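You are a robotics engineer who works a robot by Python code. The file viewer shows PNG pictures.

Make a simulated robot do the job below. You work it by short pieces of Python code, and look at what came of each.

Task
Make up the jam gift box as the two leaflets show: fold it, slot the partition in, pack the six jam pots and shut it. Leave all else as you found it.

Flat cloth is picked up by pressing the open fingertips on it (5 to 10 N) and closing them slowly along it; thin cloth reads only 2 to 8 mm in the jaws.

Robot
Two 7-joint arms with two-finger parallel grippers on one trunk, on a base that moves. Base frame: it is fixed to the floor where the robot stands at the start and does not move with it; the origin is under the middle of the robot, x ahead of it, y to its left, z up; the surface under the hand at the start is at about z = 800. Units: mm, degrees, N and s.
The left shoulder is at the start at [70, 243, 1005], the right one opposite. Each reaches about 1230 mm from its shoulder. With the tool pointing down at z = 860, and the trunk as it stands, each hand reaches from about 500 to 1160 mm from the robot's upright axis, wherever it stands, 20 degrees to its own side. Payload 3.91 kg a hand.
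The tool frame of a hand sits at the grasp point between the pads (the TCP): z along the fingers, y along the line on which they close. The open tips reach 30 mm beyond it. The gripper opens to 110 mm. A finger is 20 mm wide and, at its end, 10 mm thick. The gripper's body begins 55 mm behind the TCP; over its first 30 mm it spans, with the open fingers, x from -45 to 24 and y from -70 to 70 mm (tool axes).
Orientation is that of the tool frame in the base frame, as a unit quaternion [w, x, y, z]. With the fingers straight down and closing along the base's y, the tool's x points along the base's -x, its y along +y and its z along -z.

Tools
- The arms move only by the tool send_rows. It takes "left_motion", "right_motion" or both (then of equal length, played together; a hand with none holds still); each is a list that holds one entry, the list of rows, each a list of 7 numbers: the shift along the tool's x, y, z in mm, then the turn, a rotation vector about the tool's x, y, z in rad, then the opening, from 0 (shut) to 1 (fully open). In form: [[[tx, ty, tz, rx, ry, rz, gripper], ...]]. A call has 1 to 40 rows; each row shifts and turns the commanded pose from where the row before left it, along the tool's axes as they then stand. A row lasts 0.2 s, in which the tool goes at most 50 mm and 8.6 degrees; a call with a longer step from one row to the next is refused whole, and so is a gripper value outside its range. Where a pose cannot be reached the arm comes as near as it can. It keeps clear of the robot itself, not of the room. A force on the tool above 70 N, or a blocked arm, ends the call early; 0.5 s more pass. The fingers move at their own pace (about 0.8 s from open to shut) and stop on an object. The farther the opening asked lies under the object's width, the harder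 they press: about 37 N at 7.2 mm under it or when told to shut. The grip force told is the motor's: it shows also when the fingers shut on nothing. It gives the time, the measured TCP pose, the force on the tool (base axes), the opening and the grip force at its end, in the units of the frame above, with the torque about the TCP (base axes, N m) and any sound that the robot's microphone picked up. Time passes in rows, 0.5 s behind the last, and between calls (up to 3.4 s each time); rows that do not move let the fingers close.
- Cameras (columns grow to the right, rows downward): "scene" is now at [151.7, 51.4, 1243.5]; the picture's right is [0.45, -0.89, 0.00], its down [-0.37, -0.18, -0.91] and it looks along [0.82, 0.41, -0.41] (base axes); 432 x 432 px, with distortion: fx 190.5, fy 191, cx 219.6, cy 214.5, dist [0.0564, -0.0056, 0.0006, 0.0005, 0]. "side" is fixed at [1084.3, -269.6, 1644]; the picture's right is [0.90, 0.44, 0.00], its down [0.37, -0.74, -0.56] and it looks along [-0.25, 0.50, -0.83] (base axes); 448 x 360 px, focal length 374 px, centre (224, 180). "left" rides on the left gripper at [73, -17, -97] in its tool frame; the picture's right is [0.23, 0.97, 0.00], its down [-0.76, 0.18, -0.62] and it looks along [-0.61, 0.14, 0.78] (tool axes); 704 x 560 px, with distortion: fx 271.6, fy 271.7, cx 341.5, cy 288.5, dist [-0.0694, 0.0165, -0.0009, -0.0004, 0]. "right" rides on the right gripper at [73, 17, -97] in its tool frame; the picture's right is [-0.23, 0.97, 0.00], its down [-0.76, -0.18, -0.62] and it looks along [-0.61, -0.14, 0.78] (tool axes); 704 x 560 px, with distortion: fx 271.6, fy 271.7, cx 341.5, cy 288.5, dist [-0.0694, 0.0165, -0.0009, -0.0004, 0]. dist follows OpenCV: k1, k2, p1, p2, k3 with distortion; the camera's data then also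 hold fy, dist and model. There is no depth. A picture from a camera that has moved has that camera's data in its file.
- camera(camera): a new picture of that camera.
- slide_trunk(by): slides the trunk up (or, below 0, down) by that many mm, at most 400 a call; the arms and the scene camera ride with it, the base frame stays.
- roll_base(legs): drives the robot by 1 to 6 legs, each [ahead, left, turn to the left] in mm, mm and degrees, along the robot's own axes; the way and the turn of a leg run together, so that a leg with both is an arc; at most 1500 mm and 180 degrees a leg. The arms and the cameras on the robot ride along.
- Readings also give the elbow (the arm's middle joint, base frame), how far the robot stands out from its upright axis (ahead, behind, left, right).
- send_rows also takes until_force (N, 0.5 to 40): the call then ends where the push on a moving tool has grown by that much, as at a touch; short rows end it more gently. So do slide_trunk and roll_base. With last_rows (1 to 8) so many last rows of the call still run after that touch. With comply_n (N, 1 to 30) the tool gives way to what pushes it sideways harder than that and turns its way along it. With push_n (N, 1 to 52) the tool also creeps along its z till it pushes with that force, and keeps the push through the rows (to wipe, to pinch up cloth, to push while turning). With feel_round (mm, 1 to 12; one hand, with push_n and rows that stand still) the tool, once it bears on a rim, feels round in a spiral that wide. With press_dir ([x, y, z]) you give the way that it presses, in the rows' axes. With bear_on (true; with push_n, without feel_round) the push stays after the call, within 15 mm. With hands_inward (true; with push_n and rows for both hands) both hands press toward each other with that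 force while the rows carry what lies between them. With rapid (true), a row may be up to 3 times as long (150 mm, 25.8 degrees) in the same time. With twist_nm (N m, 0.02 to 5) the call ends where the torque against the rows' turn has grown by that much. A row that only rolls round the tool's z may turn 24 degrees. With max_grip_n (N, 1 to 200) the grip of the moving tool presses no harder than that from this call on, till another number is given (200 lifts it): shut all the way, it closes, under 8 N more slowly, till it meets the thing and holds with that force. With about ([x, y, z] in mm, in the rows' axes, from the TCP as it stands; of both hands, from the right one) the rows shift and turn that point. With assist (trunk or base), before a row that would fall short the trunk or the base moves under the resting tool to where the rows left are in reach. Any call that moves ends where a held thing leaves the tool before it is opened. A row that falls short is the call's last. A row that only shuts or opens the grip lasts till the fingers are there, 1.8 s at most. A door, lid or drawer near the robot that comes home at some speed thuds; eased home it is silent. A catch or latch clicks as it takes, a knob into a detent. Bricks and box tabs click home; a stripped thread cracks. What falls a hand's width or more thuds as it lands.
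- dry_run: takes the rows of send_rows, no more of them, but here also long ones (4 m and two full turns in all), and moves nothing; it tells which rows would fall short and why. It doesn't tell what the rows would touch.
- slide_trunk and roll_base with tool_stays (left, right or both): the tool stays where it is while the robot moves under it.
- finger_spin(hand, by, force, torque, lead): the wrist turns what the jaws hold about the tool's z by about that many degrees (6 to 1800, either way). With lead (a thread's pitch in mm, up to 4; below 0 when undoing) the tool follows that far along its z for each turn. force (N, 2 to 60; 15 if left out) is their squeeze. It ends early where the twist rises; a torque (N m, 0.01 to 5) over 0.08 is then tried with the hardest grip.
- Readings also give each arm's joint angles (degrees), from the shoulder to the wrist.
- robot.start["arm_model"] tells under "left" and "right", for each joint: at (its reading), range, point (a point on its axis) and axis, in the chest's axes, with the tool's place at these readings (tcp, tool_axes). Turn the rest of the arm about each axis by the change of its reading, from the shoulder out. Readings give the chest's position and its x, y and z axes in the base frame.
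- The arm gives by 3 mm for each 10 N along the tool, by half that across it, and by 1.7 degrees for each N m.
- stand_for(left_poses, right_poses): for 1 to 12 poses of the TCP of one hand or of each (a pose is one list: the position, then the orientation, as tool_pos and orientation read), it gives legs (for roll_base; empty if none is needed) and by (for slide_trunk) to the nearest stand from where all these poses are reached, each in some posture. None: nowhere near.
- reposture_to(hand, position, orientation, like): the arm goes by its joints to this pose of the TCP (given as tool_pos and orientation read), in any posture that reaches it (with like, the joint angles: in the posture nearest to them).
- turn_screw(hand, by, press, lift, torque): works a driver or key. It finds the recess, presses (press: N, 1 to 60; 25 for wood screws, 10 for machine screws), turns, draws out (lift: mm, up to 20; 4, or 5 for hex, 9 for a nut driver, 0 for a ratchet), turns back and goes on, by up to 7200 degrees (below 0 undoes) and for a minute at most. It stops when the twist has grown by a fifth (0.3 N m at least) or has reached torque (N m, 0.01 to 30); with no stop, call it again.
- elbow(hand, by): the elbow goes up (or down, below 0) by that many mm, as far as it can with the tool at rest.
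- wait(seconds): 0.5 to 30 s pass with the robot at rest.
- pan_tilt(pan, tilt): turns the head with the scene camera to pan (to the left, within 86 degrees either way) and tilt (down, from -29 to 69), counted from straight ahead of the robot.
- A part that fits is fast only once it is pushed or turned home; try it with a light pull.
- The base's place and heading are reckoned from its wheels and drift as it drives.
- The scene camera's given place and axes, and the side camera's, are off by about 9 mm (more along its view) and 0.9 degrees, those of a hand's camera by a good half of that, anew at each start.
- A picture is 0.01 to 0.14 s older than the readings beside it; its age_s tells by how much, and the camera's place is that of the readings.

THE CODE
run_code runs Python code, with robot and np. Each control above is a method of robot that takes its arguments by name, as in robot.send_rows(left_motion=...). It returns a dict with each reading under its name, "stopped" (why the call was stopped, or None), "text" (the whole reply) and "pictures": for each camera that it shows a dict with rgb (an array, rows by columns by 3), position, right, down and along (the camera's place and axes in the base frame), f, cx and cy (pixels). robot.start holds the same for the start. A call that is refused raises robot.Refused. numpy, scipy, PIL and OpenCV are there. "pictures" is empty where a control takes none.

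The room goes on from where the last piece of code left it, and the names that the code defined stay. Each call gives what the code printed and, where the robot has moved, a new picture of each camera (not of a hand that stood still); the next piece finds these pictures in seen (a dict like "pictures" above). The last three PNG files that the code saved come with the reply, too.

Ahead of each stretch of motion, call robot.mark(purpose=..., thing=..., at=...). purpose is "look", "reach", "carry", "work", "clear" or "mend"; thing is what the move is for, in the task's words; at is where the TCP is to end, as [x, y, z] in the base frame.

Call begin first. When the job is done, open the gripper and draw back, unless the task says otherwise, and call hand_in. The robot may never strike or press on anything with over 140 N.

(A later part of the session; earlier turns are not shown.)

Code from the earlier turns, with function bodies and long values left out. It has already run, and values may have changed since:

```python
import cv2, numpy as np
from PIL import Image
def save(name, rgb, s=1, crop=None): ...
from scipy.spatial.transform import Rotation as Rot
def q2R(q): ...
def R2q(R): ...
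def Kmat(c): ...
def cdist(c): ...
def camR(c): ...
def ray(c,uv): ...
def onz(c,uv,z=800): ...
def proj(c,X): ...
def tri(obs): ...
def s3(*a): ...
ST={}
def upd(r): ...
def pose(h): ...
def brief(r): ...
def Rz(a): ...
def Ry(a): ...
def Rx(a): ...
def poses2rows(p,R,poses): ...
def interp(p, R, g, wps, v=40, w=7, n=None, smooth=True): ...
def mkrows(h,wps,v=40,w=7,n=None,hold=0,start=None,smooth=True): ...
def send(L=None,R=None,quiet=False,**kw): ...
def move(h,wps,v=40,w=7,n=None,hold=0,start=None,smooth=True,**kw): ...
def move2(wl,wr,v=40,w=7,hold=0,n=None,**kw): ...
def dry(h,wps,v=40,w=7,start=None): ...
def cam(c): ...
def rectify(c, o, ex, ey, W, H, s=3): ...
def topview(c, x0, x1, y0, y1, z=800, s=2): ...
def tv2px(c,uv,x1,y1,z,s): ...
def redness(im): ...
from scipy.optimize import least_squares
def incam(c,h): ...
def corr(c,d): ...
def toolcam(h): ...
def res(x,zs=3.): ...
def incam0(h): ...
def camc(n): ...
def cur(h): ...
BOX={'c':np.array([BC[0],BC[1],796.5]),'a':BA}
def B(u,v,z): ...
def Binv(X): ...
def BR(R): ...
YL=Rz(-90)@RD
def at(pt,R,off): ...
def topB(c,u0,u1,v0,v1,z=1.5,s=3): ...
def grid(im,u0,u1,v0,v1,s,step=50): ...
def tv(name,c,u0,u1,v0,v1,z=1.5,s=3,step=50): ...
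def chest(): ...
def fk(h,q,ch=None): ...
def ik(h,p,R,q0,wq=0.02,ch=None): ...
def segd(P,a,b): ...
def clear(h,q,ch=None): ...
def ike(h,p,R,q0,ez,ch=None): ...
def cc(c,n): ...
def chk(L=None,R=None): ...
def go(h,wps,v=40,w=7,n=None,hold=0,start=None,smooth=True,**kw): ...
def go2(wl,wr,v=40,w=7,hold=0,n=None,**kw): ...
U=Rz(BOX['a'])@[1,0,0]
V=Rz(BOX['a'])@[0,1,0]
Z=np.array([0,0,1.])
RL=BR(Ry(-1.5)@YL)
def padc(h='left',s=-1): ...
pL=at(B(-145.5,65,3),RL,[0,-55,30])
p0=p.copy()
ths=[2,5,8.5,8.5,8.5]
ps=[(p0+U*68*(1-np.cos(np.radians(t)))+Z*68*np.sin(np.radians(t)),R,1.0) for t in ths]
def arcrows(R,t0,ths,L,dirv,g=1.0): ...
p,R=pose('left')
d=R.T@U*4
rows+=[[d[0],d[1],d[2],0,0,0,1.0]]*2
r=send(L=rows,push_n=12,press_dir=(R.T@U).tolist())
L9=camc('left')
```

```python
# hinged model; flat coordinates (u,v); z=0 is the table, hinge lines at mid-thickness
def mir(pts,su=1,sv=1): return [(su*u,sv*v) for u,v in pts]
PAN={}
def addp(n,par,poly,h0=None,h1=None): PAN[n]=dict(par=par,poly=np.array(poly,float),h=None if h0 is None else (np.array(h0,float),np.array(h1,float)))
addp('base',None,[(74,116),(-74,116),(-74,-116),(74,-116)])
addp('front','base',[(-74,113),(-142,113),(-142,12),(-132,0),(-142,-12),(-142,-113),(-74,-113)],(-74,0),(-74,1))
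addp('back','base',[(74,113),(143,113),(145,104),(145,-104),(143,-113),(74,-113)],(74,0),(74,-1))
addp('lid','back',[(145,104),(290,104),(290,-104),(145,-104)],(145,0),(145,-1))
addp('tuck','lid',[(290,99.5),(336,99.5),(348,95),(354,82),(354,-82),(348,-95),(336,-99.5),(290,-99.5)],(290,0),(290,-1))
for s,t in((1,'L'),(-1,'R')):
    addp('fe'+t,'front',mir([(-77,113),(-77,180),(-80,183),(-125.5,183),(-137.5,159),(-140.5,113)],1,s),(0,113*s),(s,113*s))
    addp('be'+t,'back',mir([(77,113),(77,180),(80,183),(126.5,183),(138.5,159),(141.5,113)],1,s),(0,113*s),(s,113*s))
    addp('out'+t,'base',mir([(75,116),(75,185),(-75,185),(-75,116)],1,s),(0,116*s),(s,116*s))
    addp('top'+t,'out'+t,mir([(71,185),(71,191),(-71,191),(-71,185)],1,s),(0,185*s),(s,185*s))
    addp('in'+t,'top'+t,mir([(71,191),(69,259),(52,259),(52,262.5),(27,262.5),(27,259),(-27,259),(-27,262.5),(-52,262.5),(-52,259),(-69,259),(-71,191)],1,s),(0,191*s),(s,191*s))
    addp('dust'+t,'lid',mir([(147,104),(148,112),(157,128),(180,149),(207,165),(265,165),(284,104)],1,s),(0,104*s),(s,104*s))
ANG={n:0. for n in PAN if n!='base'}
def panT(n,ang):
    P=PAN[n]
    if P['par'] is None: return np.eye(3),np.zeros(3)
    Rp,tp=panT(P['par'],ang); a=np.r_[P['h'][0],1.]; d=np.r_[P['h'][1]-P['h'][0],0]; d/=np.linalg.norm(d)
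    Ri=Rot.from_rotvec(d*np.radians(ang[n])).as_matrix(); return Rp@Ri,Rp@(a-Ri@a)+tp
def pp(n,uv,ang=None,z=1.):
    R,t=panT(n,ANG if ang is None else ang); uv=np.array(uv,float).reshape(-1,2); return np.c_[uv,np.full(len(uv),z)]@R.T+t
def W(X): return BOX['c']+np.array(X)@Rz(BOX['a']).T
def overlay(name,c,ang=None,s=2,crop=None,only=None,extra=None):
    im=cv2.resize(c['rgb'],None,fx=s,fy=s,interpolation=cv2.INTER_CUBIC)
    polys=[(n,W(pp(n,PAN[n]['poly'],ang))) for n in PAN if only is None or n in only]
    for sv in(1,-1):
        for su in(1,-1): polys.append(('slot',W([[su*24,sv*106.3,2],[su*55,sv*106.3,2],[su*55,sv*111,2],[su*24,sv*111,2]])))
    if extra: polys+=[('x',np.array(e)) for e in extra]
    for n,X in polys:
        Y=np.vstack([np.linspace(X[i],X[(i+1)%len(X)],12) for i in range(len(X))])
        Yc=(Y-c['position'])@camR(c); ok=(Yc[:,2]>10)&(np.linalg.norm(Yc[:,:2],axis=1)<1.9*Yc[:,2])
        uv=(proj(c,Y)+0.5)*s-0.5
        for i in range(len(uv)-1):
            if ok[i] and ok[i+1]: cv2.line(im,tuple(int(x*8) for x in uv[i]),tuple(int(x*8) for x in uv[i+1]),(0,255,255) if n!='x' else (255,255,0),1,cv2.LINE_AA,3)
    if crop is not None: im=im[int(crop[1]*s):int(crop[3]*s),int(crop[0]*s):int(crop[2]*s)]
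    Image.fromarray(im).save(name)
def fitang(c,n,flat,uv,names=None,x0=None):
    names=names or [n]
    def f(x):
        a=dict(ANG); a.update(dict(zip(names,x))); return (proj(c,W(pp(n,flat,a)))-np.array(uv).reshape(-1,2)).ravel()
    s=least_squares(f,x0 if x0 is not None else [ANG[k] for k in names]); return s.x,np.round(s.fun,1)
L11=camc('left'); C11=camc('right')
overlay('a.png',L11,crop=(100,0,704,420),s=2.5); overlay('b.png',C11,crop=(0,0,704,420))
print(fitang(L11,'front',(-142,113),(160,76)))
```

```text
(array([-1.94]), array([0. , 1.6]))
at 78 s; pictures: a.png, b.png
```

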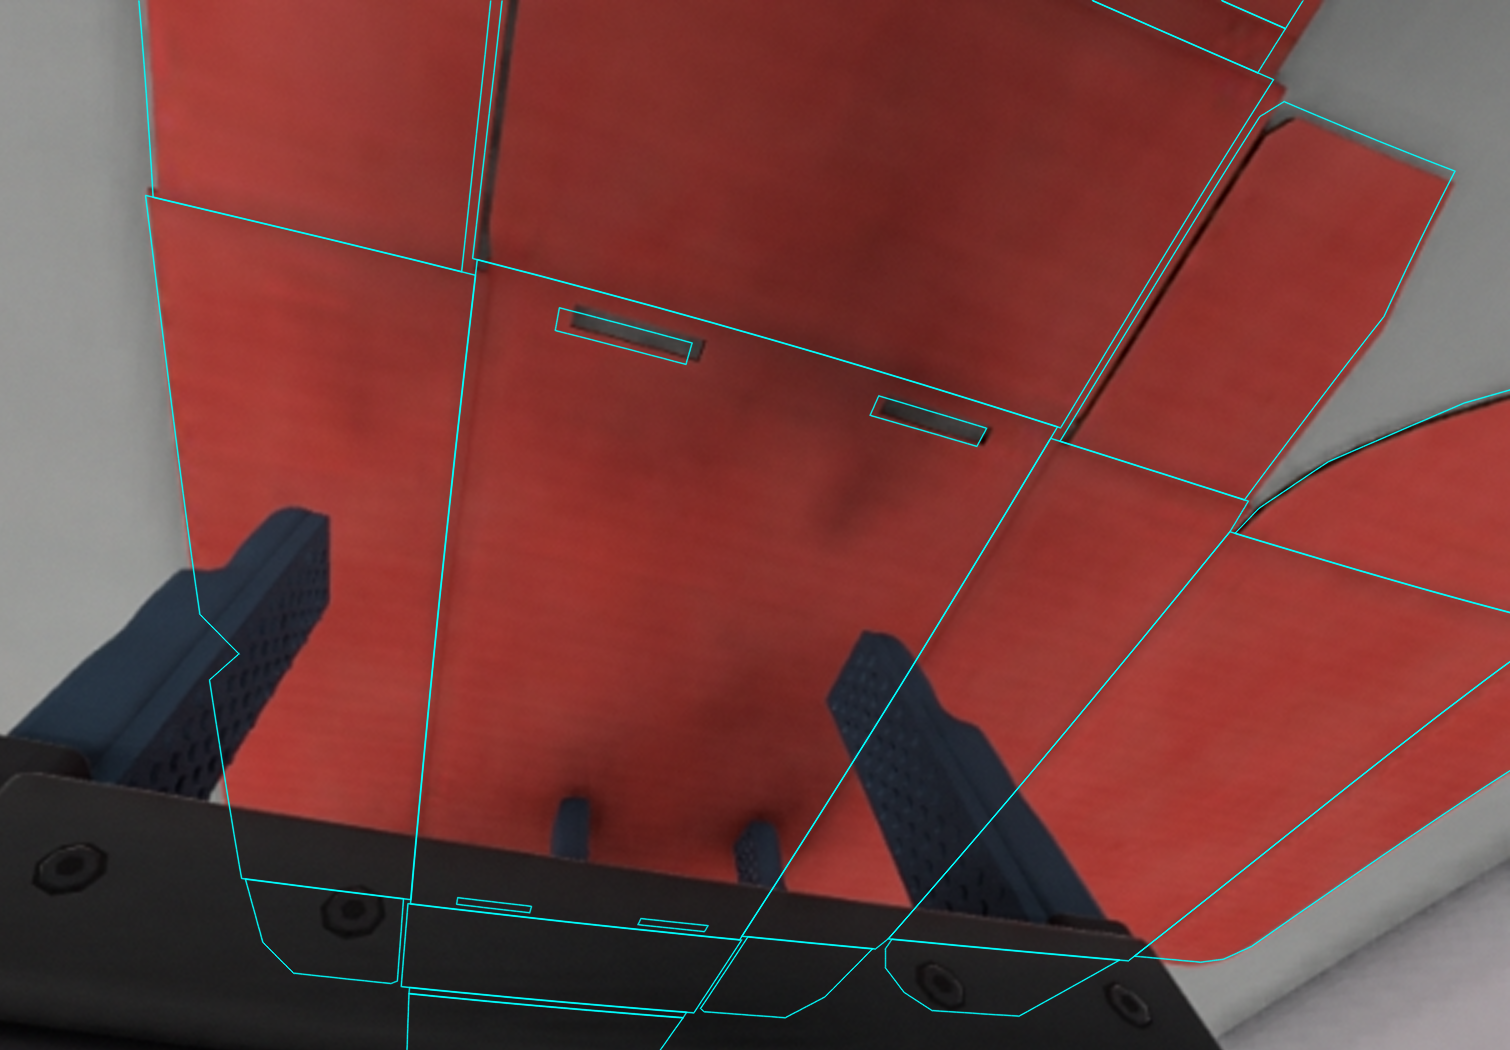

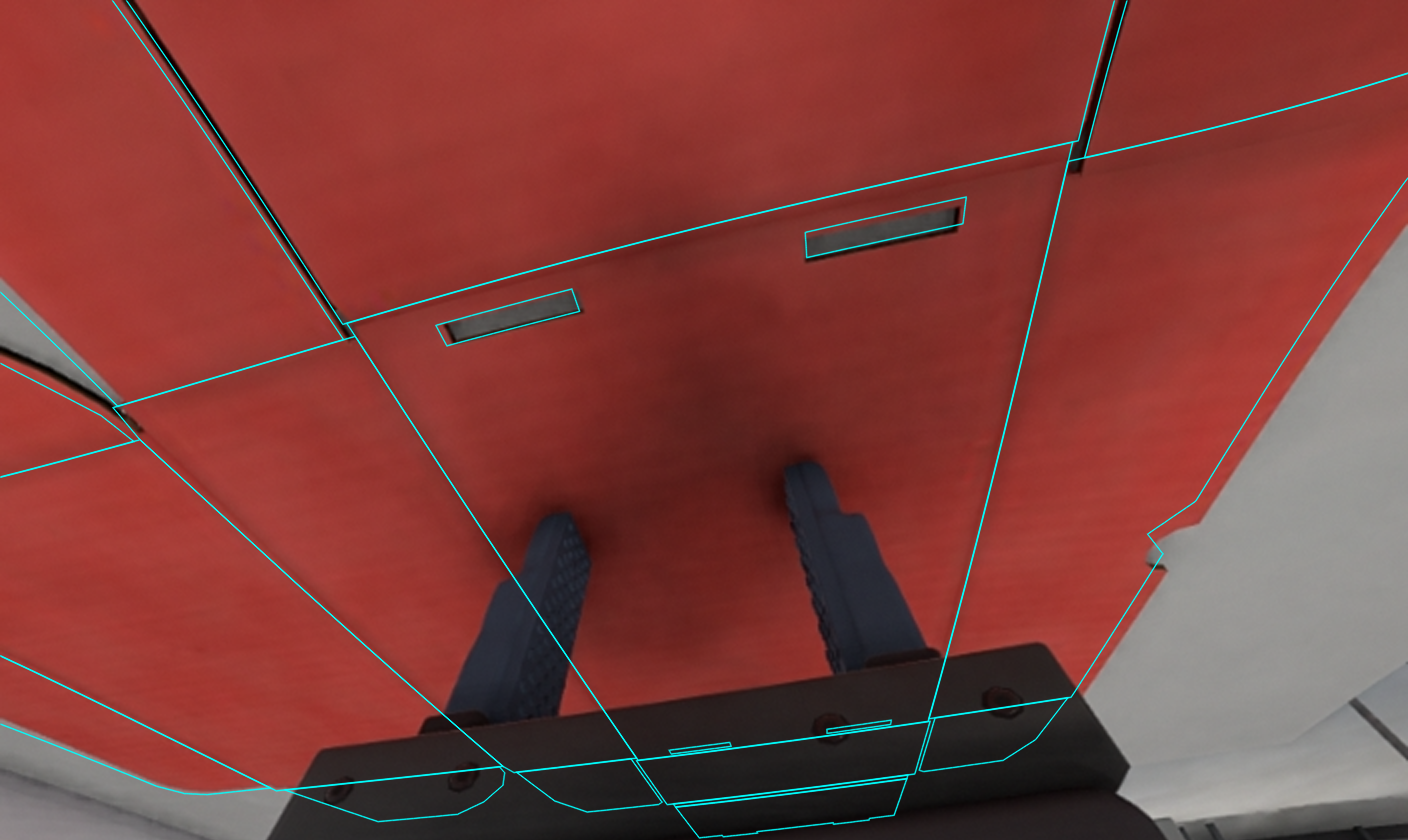

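```python
def fit(obsl,names=(),posefree=True,apply=True,zfree=False):
    # obsl: (camera, panel, (u,v), pixel)
    c0=BOX['c'].copy(); a0=BOX['a']; names=list(names)
    def f(x):
        a=dict(ANG); a.update(dict(zip(names,x[4:]))); Rb=Rz(a0+x[2]); c=c0+[x[0],x[1],x[3]]
        out=[(proj(cm,c+pp(n,uv,a,z=(2 if n=='base' else 1))@Rb.T)[0]-px) for cm,n,uv,px in obsl]
        return np.r_[np.ravel(out),x[:3]*(0.01 if posefree else 100),x[3]*(0.01 if zfree else 100),(x[4:]-[ANG[k] for k in names])*0.003]
    s=least_squares(f,np.r_[0,0,0,0,[ANG[k] for k in names]],loss='soft_l1',f_scale=2)
    print('shift',s.x[:4],dict(zip(names,np.round(s.x[4:],1).tolist())),'res',np.round(np.linalg.norm(s.fun[:2*len(obsl)].reshape(-1,2),axis=1),1))
    if apply:
        BOX['c']=c0+[s.x[0],s.x[1],0]; BOX['a']=a0+s.x[2]; ANG.update(dict(zip(names,s.x[4:])))
        global U,V
        U=Rz(BOX['a'])@[1,0,0]; V=Rz(BOX['a'])@[0,1,0]
fit([(L11,'base',(-55,111),(328.9,122.1)),(L11,'base',(-24,111),(381.7,136.1)),(L11,'base',(55,111),(496.1,170.9)),(L11,'base',(24,111),(453.3,160.1)),(L11,'front',(-142,113),(158.9,74.9)),
     (C11,'base',(55,-111),(221.2,161.7)),(C11,'base',(24,-111),(285.7,144.7)),(C11,'base',(-24,-111),(402.2,116.7)),(C11,'base',(-55,-111),(480.2,101.7)),(C11,'front',(-142,-12),(599.7,261.2)),(C11,'front',(-142,12),(583.2,285.2))],['front'],zfree=True)
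```

```text
shift [ 1.44  0.45 -0.7  -1.29] {'front': 6.5} res [1.  0.7 0.9 2.3 1.8 3.2 1.1 0.8 1.  1.  1.2]
at 78 s; pictures: none, as the robot has not moved
```

```python
def Rt(t): return BR(Ry(-t)@YL)
OFF=[0,-55,30]
def cp(u,z,t,v=62): return (at(B(u,v,z),Rt(t),OFF),Rt(t),1.0)
robot.mark(purpose='mend',thing='front wall of the box',at=cp(-141,3,12)[0].tolist())
r=go('left',[cp(-140,32,8),cp(-148,18,12),cp(-146,3.2,12)],v=22,quiet=True); print(padc(),r['left_ft_force'])
st=cp(-146,3.2,12)
r=move('left',[cp(-137,3.2,12)],v=1.5,smooth=False,until_force=3,start=st[:2],quiet=True); print(r['stopped'],padc())
L9=camc('left'); save('a.png',L9['rgb'],5,(130,130,330,330))
```

```text
[-147.6    60.69    4.39] [0.7, -1.0, 0.5]
stopped in row 5 (left hand): the force on the tool changed by as much as was asked; the commanded pose now lies on the row's line, as far along as the tool got [-142.66   62.52    2.89]
at 81 s; pictures: scene, left, side, a.png
```

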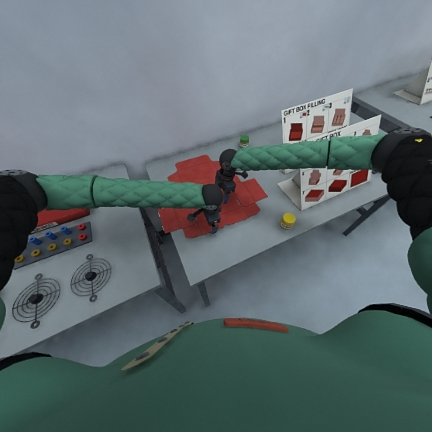

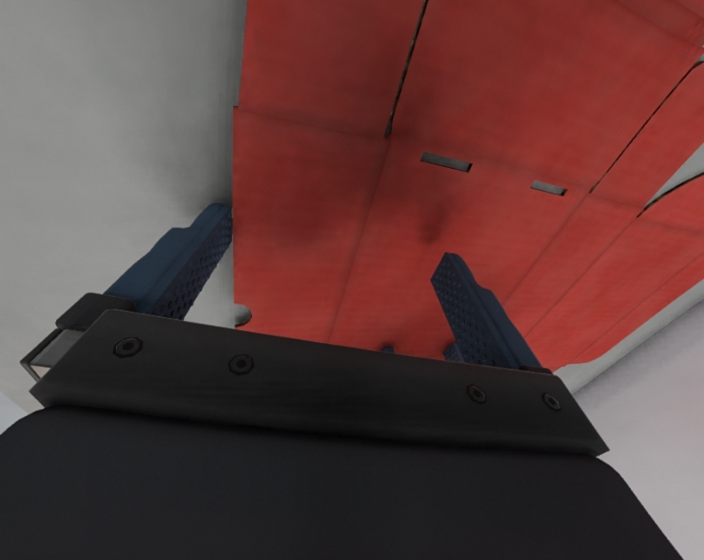

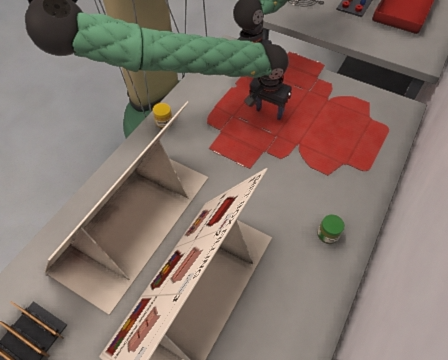

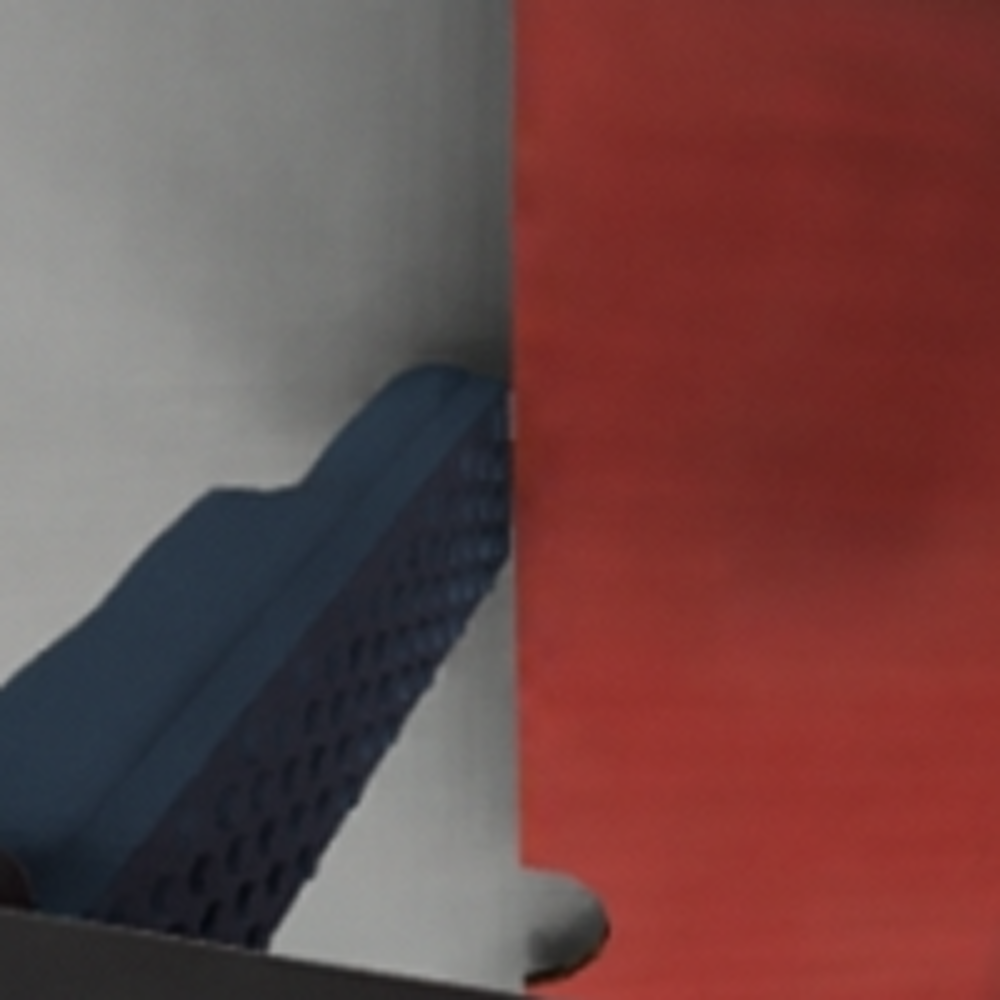

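```python
overlay('a.png',L9,crop=(180,60,600,360),s=3.5)
print(Binv(L9['position']))
```

```text
[-131.01  130.72  132.99]
at 81 s; pictures: a.png
```

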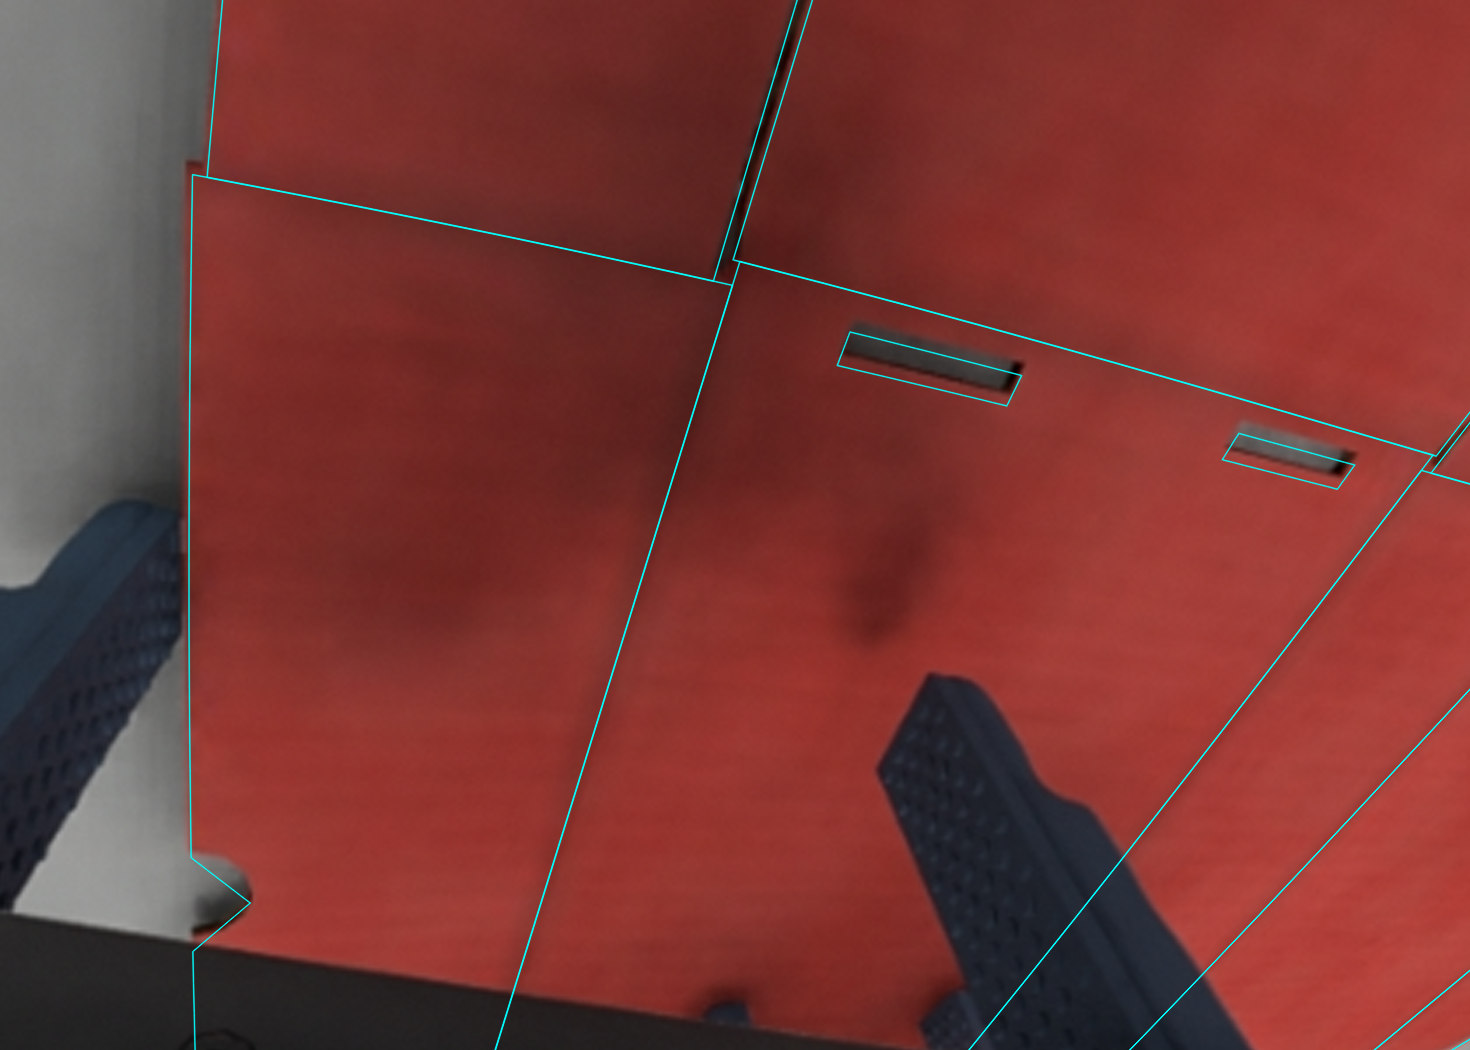

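```python
def polar(r,th,u0=-74.,z0=1.): return u0-r*np.cos(np.radians(th)), z0+r*np.sin(np.radians(th))
path=[]
for th,d,t in((5.5,1.5,12),(5.5,3,12),(9,3,13),(14,3.2,15),(20,3.4,17),(26,3.6,19),(32,4,22),(38,4.5,25),(43,5.5,27)):
    u,z=polar(69.3-d,th); path.append((u+4*np.sin(np.radians(t)),z-4*np.cos(np.radians(t))-0.5,t))
for th,rr in((43,61),(49,58),(56,56),(64,55),(72,55),(80,55)):
    path.append((*polar(rr,th),27))
print(np.array(path))
p,R=pose('left')
ps=[cp(*x) for x in path]
rows=poses2rows(p,R,ps); chk(L=rows)
robot.mark(purpose='work',thing='front wall of the box',at=cp(*polar(55,117),27)[0].tolist())
r=send(L=rows); print(padc())
```

```text
[[-140.66    3.09   12.  ]
 [-139.16    2.94   12.  ]
 [-138.58    6.97   13.  ]
 [-137.1    12.63   15.  ]
 [-134.76   19.21   17.  ]
 [-131.75   25.52   19.  ]
 [-127.88   31.39   22.  ]
 [-123.37   36.77   25.  ]
 [-118.84   40.45   27.  ]
 [-118.61   42.6    27.  ]
 [-112.05   44.77   27.  ]
 [-105.31   47.43   27.  ]
 [ -98.11   50.43   27.  ]
 [ -91.     53.31   27.  ]
 [ -83.55   55.16   27.  ]]
t=83.9 stopped=None
 left p=[789.4, 642.4, 909.5] z=[0.444, -0.051, -0.895] y=[0.89, -0.094, 0.447] F=[-4.0, -0.5, 1.5] M=[-0.04, 0.22, 0.08] open=109.8 gf=0.0 J=[72.1, 28.6, -102.3, 116.7, 40.7, -88.1, 21.5] el=[872.5, 1110.3, 1190.8]
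 right p=[843.5, 524.8, 833.3] z=[0.013, 0.164, -0.986] y=[-0.997, 0.075, -0.001] F=[-0.2, -3.3, 45.5] M=[-0.33, 0.24, -0.45] open=60.6 gf=0.1 J=[71.1, 35.2, -99.6, 95.8, 78.5, -64.8, -45.8] el=[464.4, 205.1, 1192.3]
 # left joints allow a turn about the tool's z of: [220.0, -220.0]
[-85.51  61.04  57.14]
at 84 s; pictures: scene, left, side
```

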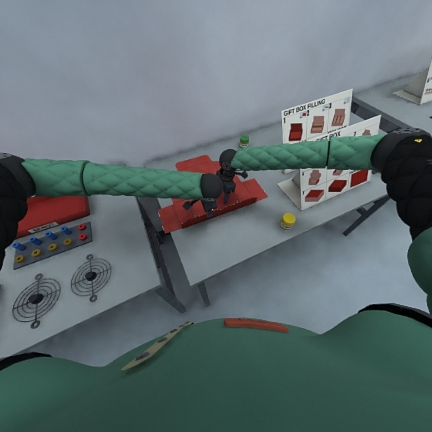

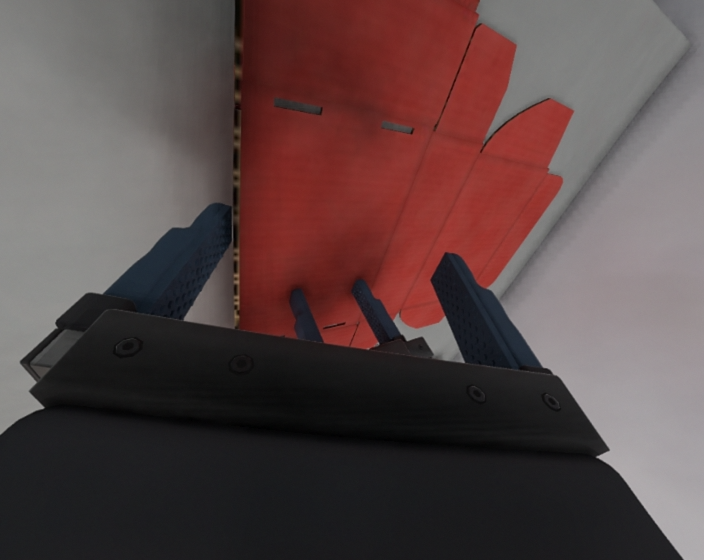

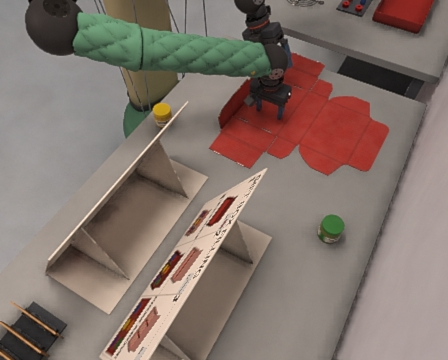

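```python
p,R=pose('left')
ps=[cp(*polar(55,th),27) for th in(88,96,104,111,116,116,110,100,88,76,68)]
rows=poses2rows(*cp(*polar(55,80),27)[:2],ps); chk(L=rows)
r=send(L=rows); print(padc())
L12=camc('left'); C12=camc('right')
ANG['front']=90
overlay('a.png',L12,crop=(100,0,704,420),s=2.5); overlay('b.png',C12,crop=(0,0,704,420))
```

```text
t=87.2 stopped=None
 left p=[782.3, 644.4, 905.3] z=[0.449, -0.051, -0.892] y=[0.887, -0.091, 0.452] F=[-0.6, -1.0, 0.1] M=[-0.01, 0.01, 0.01] open=109.8 gf=0.1 J=[71.5, 28.3, -102.7, 117.3, 39.5, -88.9, 22.5] el=[870.7, 1111.3, 1184.6]
 right p=[843.6, 524.9, 833.3] z=[0.013, 0.164, -0.986] y=[-0.997, 0.075, -0.001] F=[-0.9, -4.1, 44.5] M=[-0.34, 0.25, -0.41] open=60.6 gf=0.1 J=[71.0, 35.3, -99.6, 95.8, 78.4, -64.7, -45.8] el=[464.4, 205.1, 1192.3]
 # left joints allow a turn about the tool's z of: [220.0, -220.0]
[-92.46  62.18  52.72]
at 87 s; pictures: scene, left, side, a.png, b.png
```

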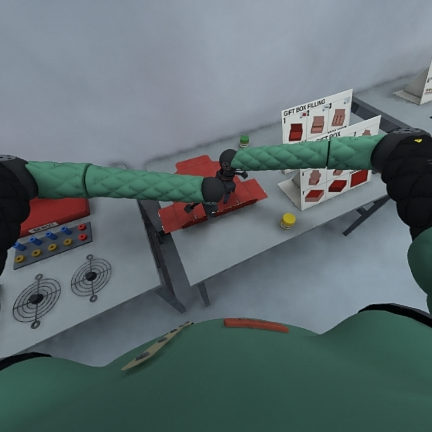

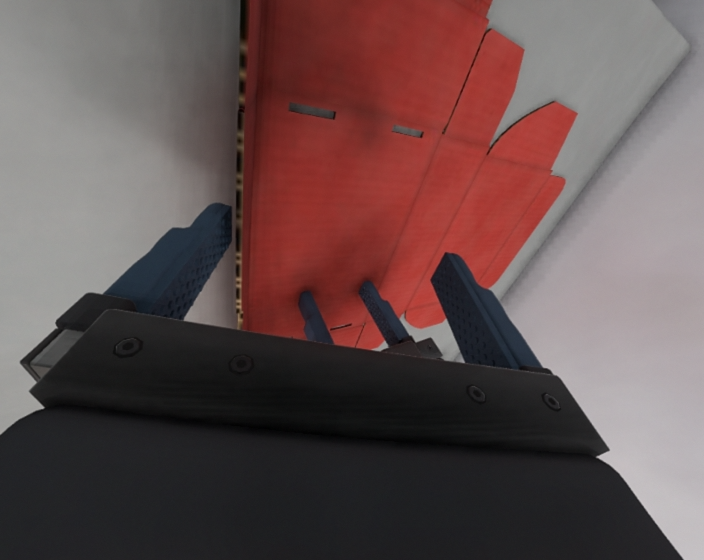

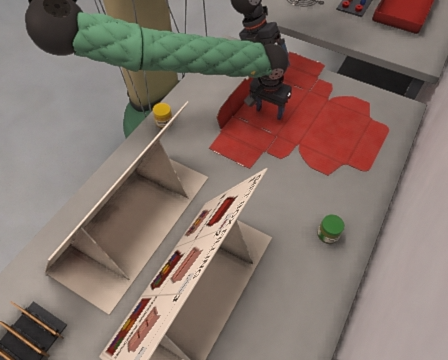

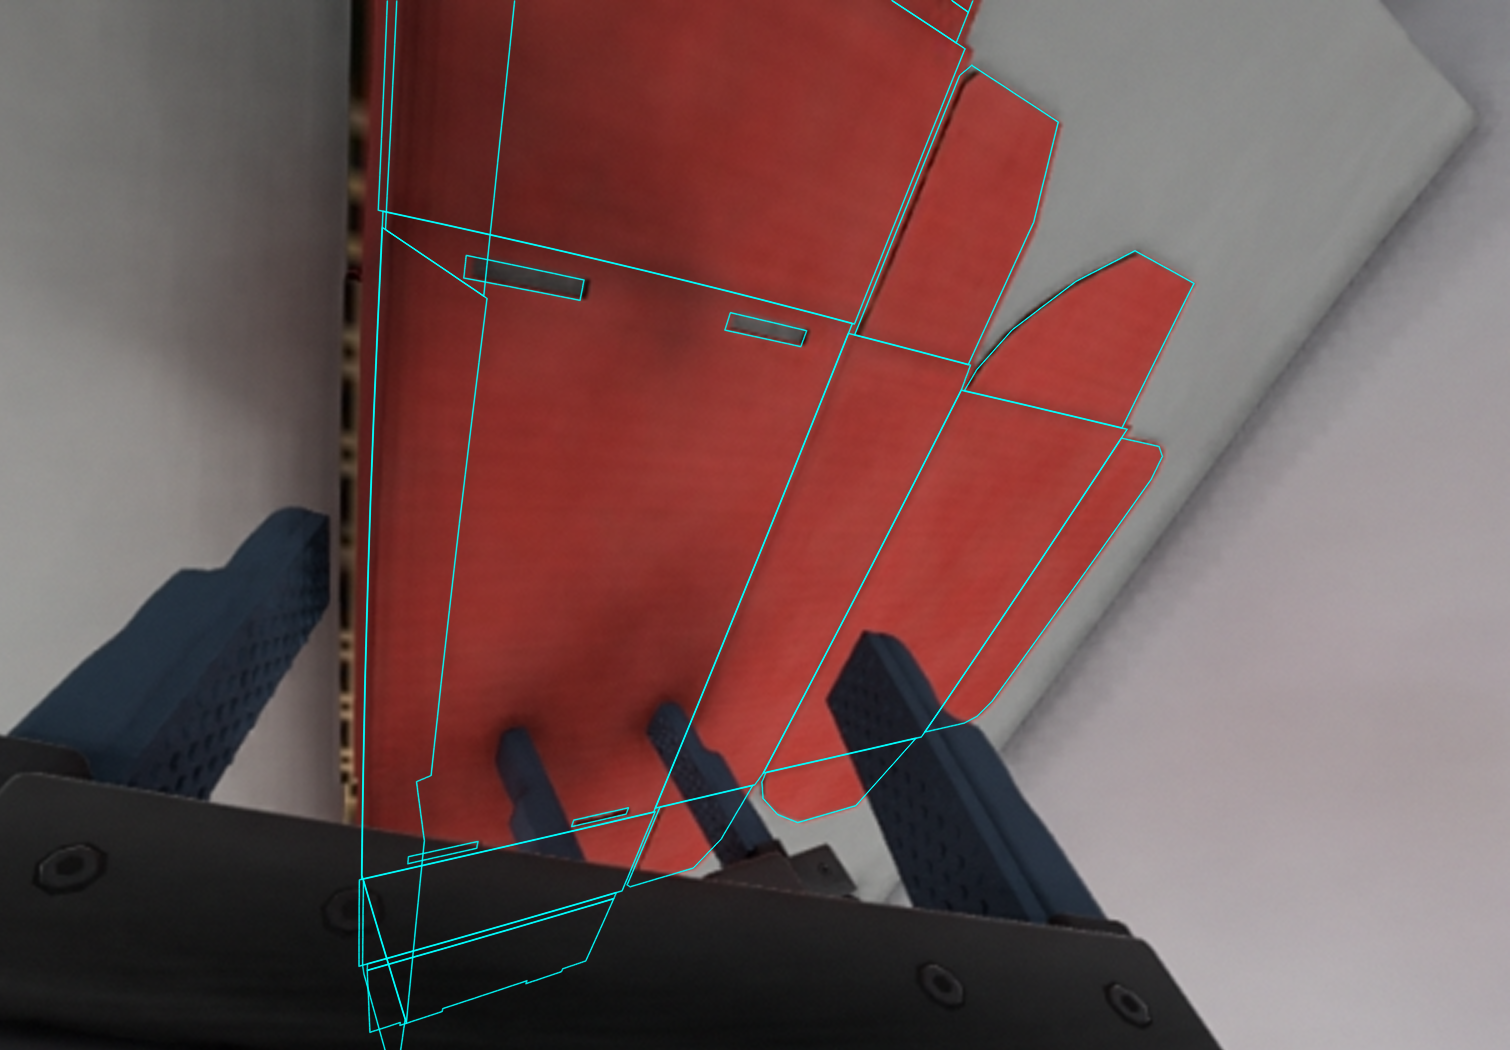

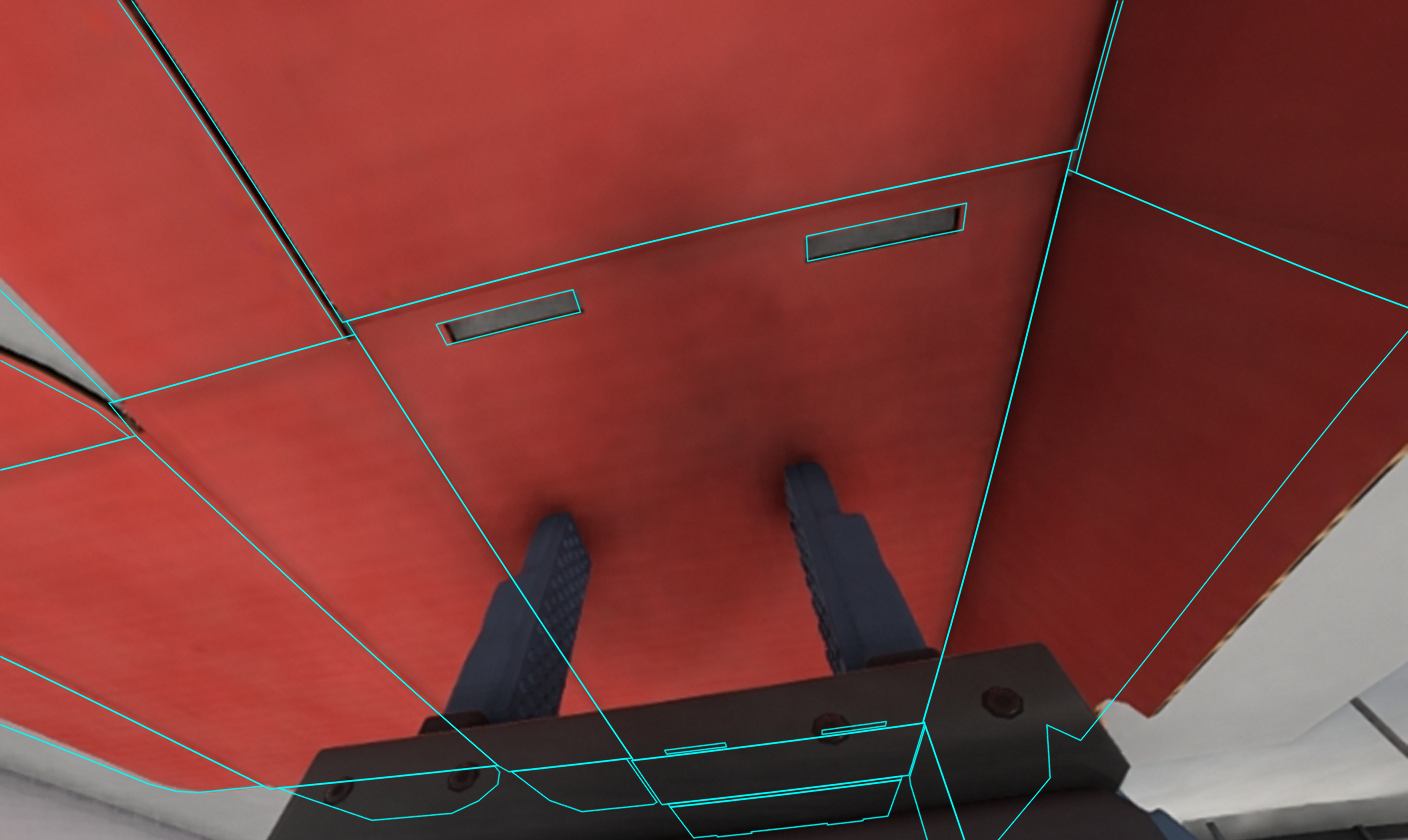

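```python
def px(x,y,s,ox=0,oy=0): return np.array([ox+(x+0.5)/s-0.5,oy+(y+0.5)/s-0.5])
fit([(L12,'front',(-142,113),px(353,275,2.5,100)),(C12,'front',(-142,-12),px(1152,718,2))],['front'],posefree=False)
```

```text
shift [ 0. -0.  0. -0.] {'front': 74.0} res [1.2 0.8]
at 87 s; pictures: none, as the robot has not moved
```

```python
p,R=pose('right')
robot.mark(purpose='work',thing='front wall of the box',at=cp(*polar(55,132),20)[0].tolist())
r=send(R=[[0,0,0,0,0,0,0.25]]*5,push_n=20,press_dir=(R.T@[0,0,-1]).tolist(),bear_on=True,quiet=True); print(r['right_ft_force'],r['right_opening'],Binv(pose('right')[0]))
ps=[cp(*polar(55,th),t) for th,t in((76,27),(88,26),(100,25),(111,24),(121,23),(128,22),(132,22),(132,22),(125,22),(112,22),(98,22),(85,22),(75,22))]
rows=poses2rows(*cp(*polar(55,68),27)[:2],ps); chk(L=rows)
r=send(L=rows); print(padc())
L12=camc('left'); C12=camc('right')
ANG['front']=88
overlay('a.png',L12,crop=(100,0,704,420),s=2.5); overlay('b.png',C12,crop=(0,0,704,420))
```

```text
[-1.4, -3.1, 20.2] 28.9 [ 14.8  -49.74  33.2 ]
t=92.0 stopped=None
 left p=[791.3, 641.0, 903.9] z=[0.374, -0.043, -0.926] y=[0.921, -0.095, 0.377] F=[0.6, 0.1, -0.8] M=[-0.01, -0.02, -0.02] open=109.8 gf=0.1 J=[71.8, 29.1, -101.2, 115.9, 44.8, -86.5, 19.7] el=[871.4, 1113.6, 1187.4]
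 right p=[842.0, 525.4, 834.2] z=[0.017, 0.171, -0.985] y=[-0.998, 0.066, -0.006] F=[0.8, -0.8, 17.7] M=[-0.11, 0.12, -0.02] open=28.4 gf=3.0 J=[71.0, 35.7, -99.4, 96.7, 78.2, -64.6, -46.0] el=[459.7, 203.3, 1194.7]
 # left joints allow a turn about the tool's z of: [220.0, -220.0]
[-87.3   59.77  54.42]
at 92 s; pictures: scene, right, left, side, a.png, b.png
```

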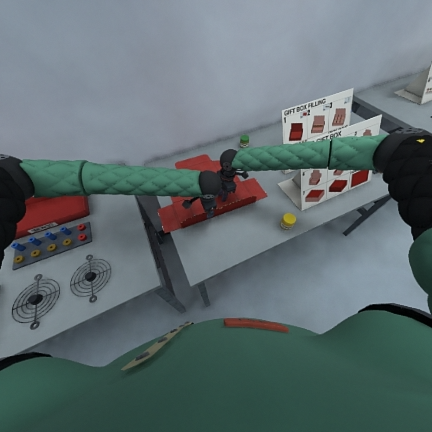

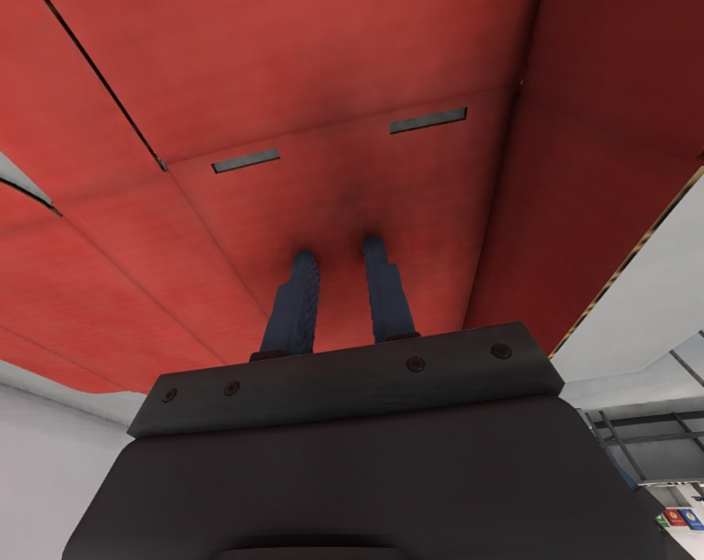

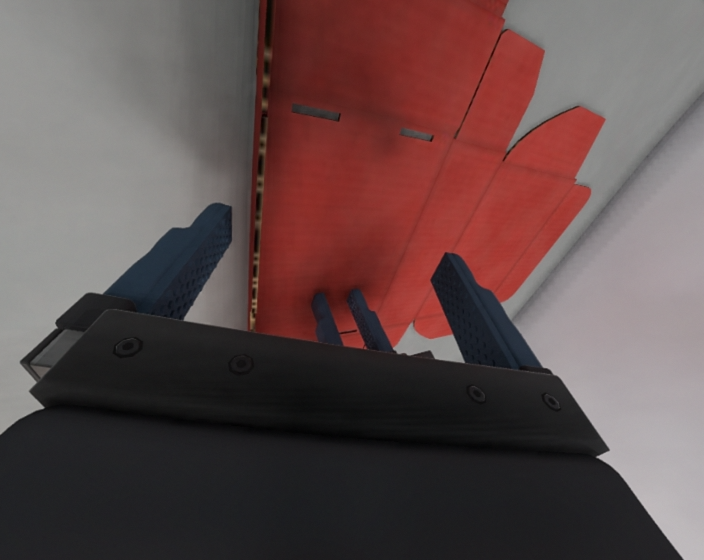

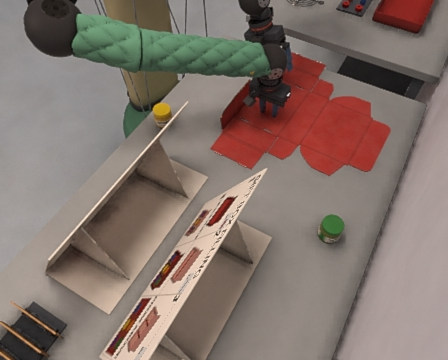

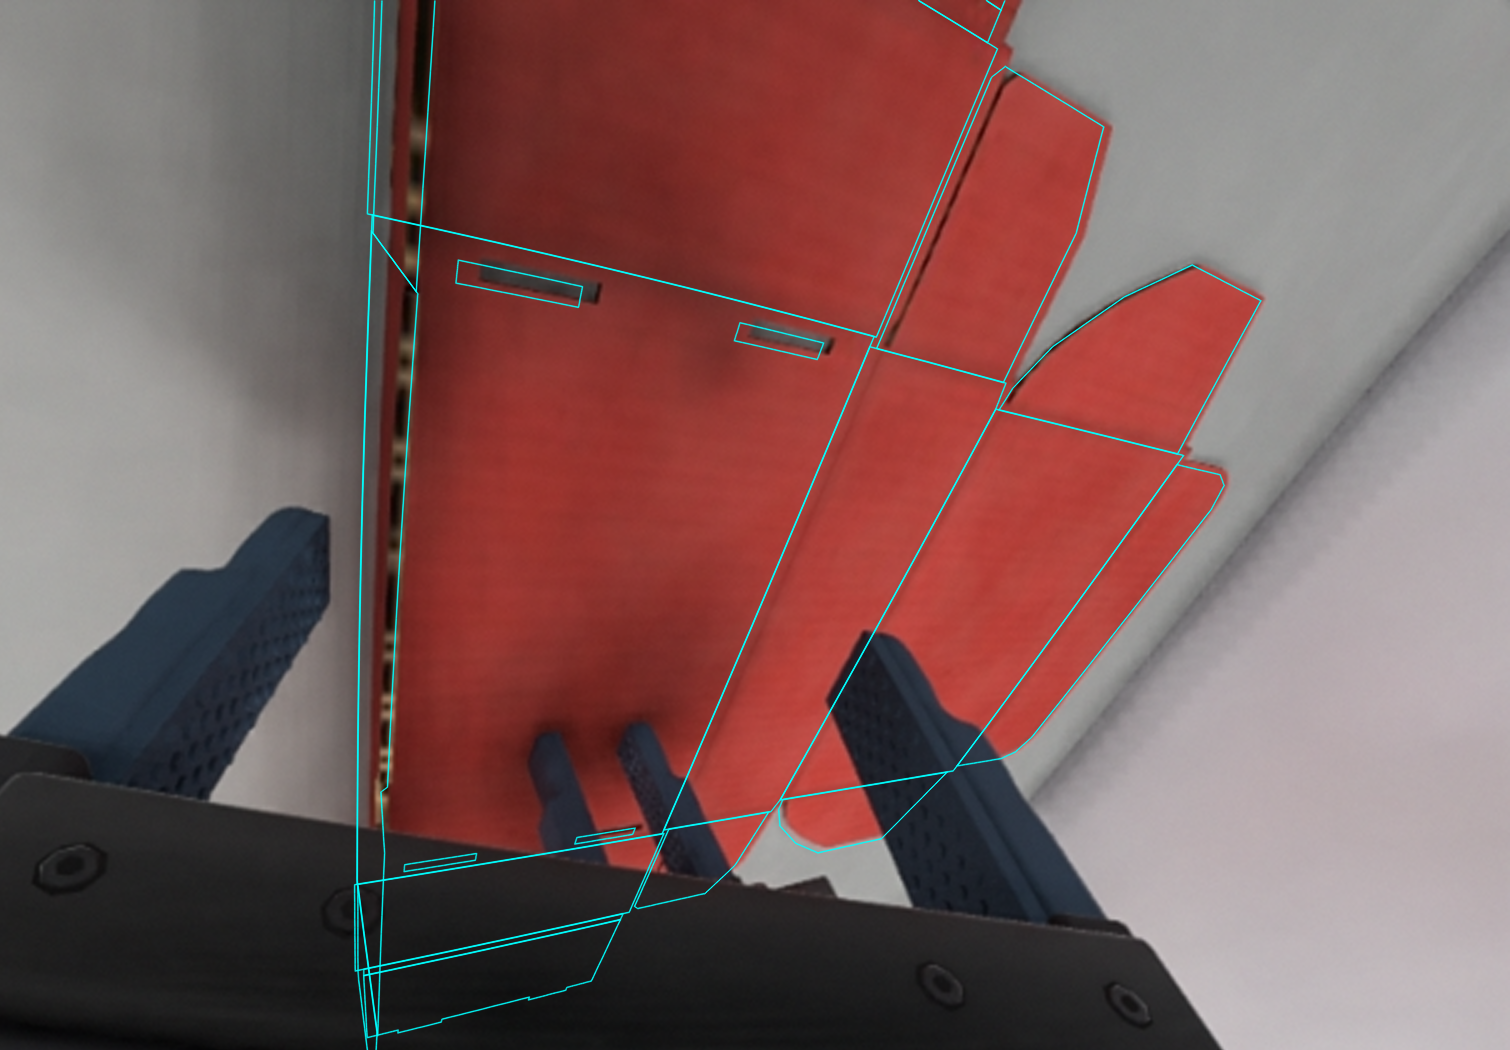

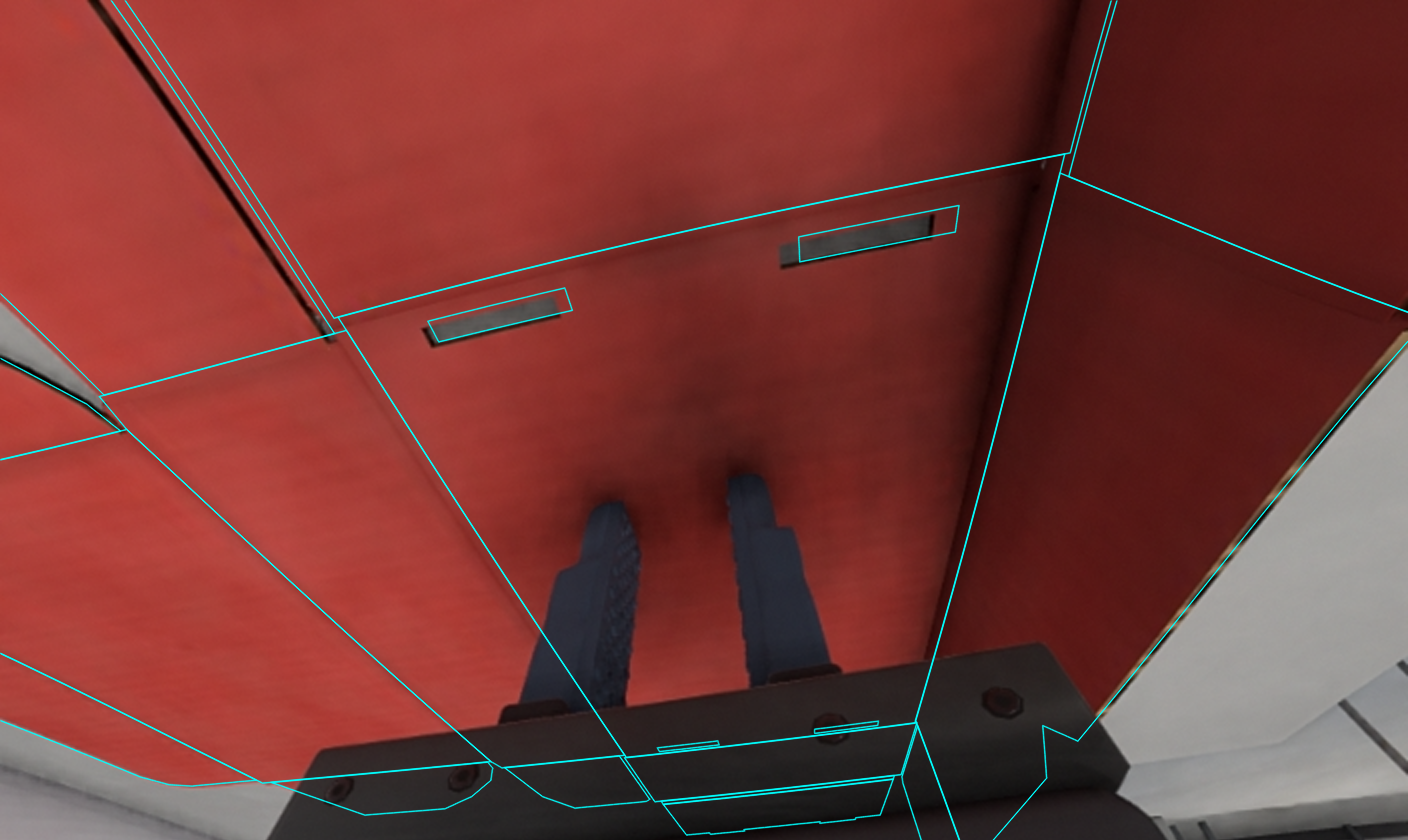

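```python
fit([(L12,'base',(-55,111),px(482,263,2.5,100)),(L12,'base',(-24,111),px(603,284,2.5,100)),(L12,'base',(55,111),px(835,339,2.5,100)),(L12,'base',(24,111),px(754,321,2.5,100)),(L12,'front',(-142,113),px(409,272,2.5,100)),(L12,'dustL',(265,165),px(1266,298,2.5,100)),
     (C12,'base',(55,-111),px(421,328,2)),(C12,'base',(24,-111),px(553,295,2)),(C12,'base',(-24,-111),px(778,244,2)),(C12,'base',(-55,-111),px(936,213,2)),(C12,'front',(-142,-113),px(1406,316,2))],['front'])
print(BOX)
```

```text
shift [ 3.97  0.57  0.08 -0.  ] {'front': 85.0} res [3.5 2.6 1.  0.9 7.  0.4 4.1 2.8 0.9 0.8 6.4]
{'c': array([836.53, 576.98, 801.  ]), 'a': np.float64(-5.896174014819207)}
at 92 s; pictures: none, as the robot has not moved
```

```python
p,R=pose('left')
robot.mark(purpose='clear',thing='front wall of the box',at=(p+[0,15,50]).tolist())
r=go('left',[(p+[-3,3,30],R),(B(0,85,140),BR(Ry(-10)@YL))],quiet=True)
p,R=pose('right'); d=np.array([-70,20,0.])
robot.mark(purpose='carry',thing='box blank',at=(p+d).tolist())
r=send(R=mkrows('right',[(p+d,R,0.25)],v=14),push_n=20,press_dir=(R.T@[0,0,-1]).tolist(),bear_on=True,quiet=True); print(r['right_ft_force'])
BOX['c']=BOX['c']+d
RT=BR(Ry(1.5)@YL); OF2=[0,55,30]
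pL=at(B(360,-20,10),RT,OF2)
robot.mark(purpose='reach',thing='lid flap of the box',at=pL.tolist())
r=go('left',[(B(200,50,110),BR(YL)),(pL+[0,0,20],RT),(pL,RT,1.0)])
L13=camc('left'); C13=camc('right')
overlay('a.png',L13,crop=(0,0,704,420),s=2); overlay('b.png',C13,crop=(0,0,704,420))
```

```text
[6.1, -2.9, 21.4]
t=98.4 stopped=None
 left p=[1069.4, 546.3, 841.6] z=[-0.019, 0.007, -1.0] y=[0.994, -0.103, -0.02] F=[-0.8, -0.2, 0.3] M=[0.01, 0.01, 0.04] open=109.8 gf=0.1 J=[71.1, 15.3, -91.6, 60.3, 77.6, -75.7, -26.6] el=[859.0, 986.4, 1173.9]
 right p=[772.3, 545.3, 834.0] z=[0.015, 0.17, -0.985] y=[-0.998, 0.066, -0.004] F=[6.5, -2.8, 20.0] M=[-0.13, -0.06, 0.04] open=27.4 gf=0.0 J=[69.5, 39.8, -100.2, 106.6, 72.9, -64.9, -39.1] el=[425.0, 186.5, 1187.0]
 # left joints allow a turn about the tool's z of: [140.0, -200.0]
at 98 s; pictures: scene, right, left, side, a.png, b.png
```

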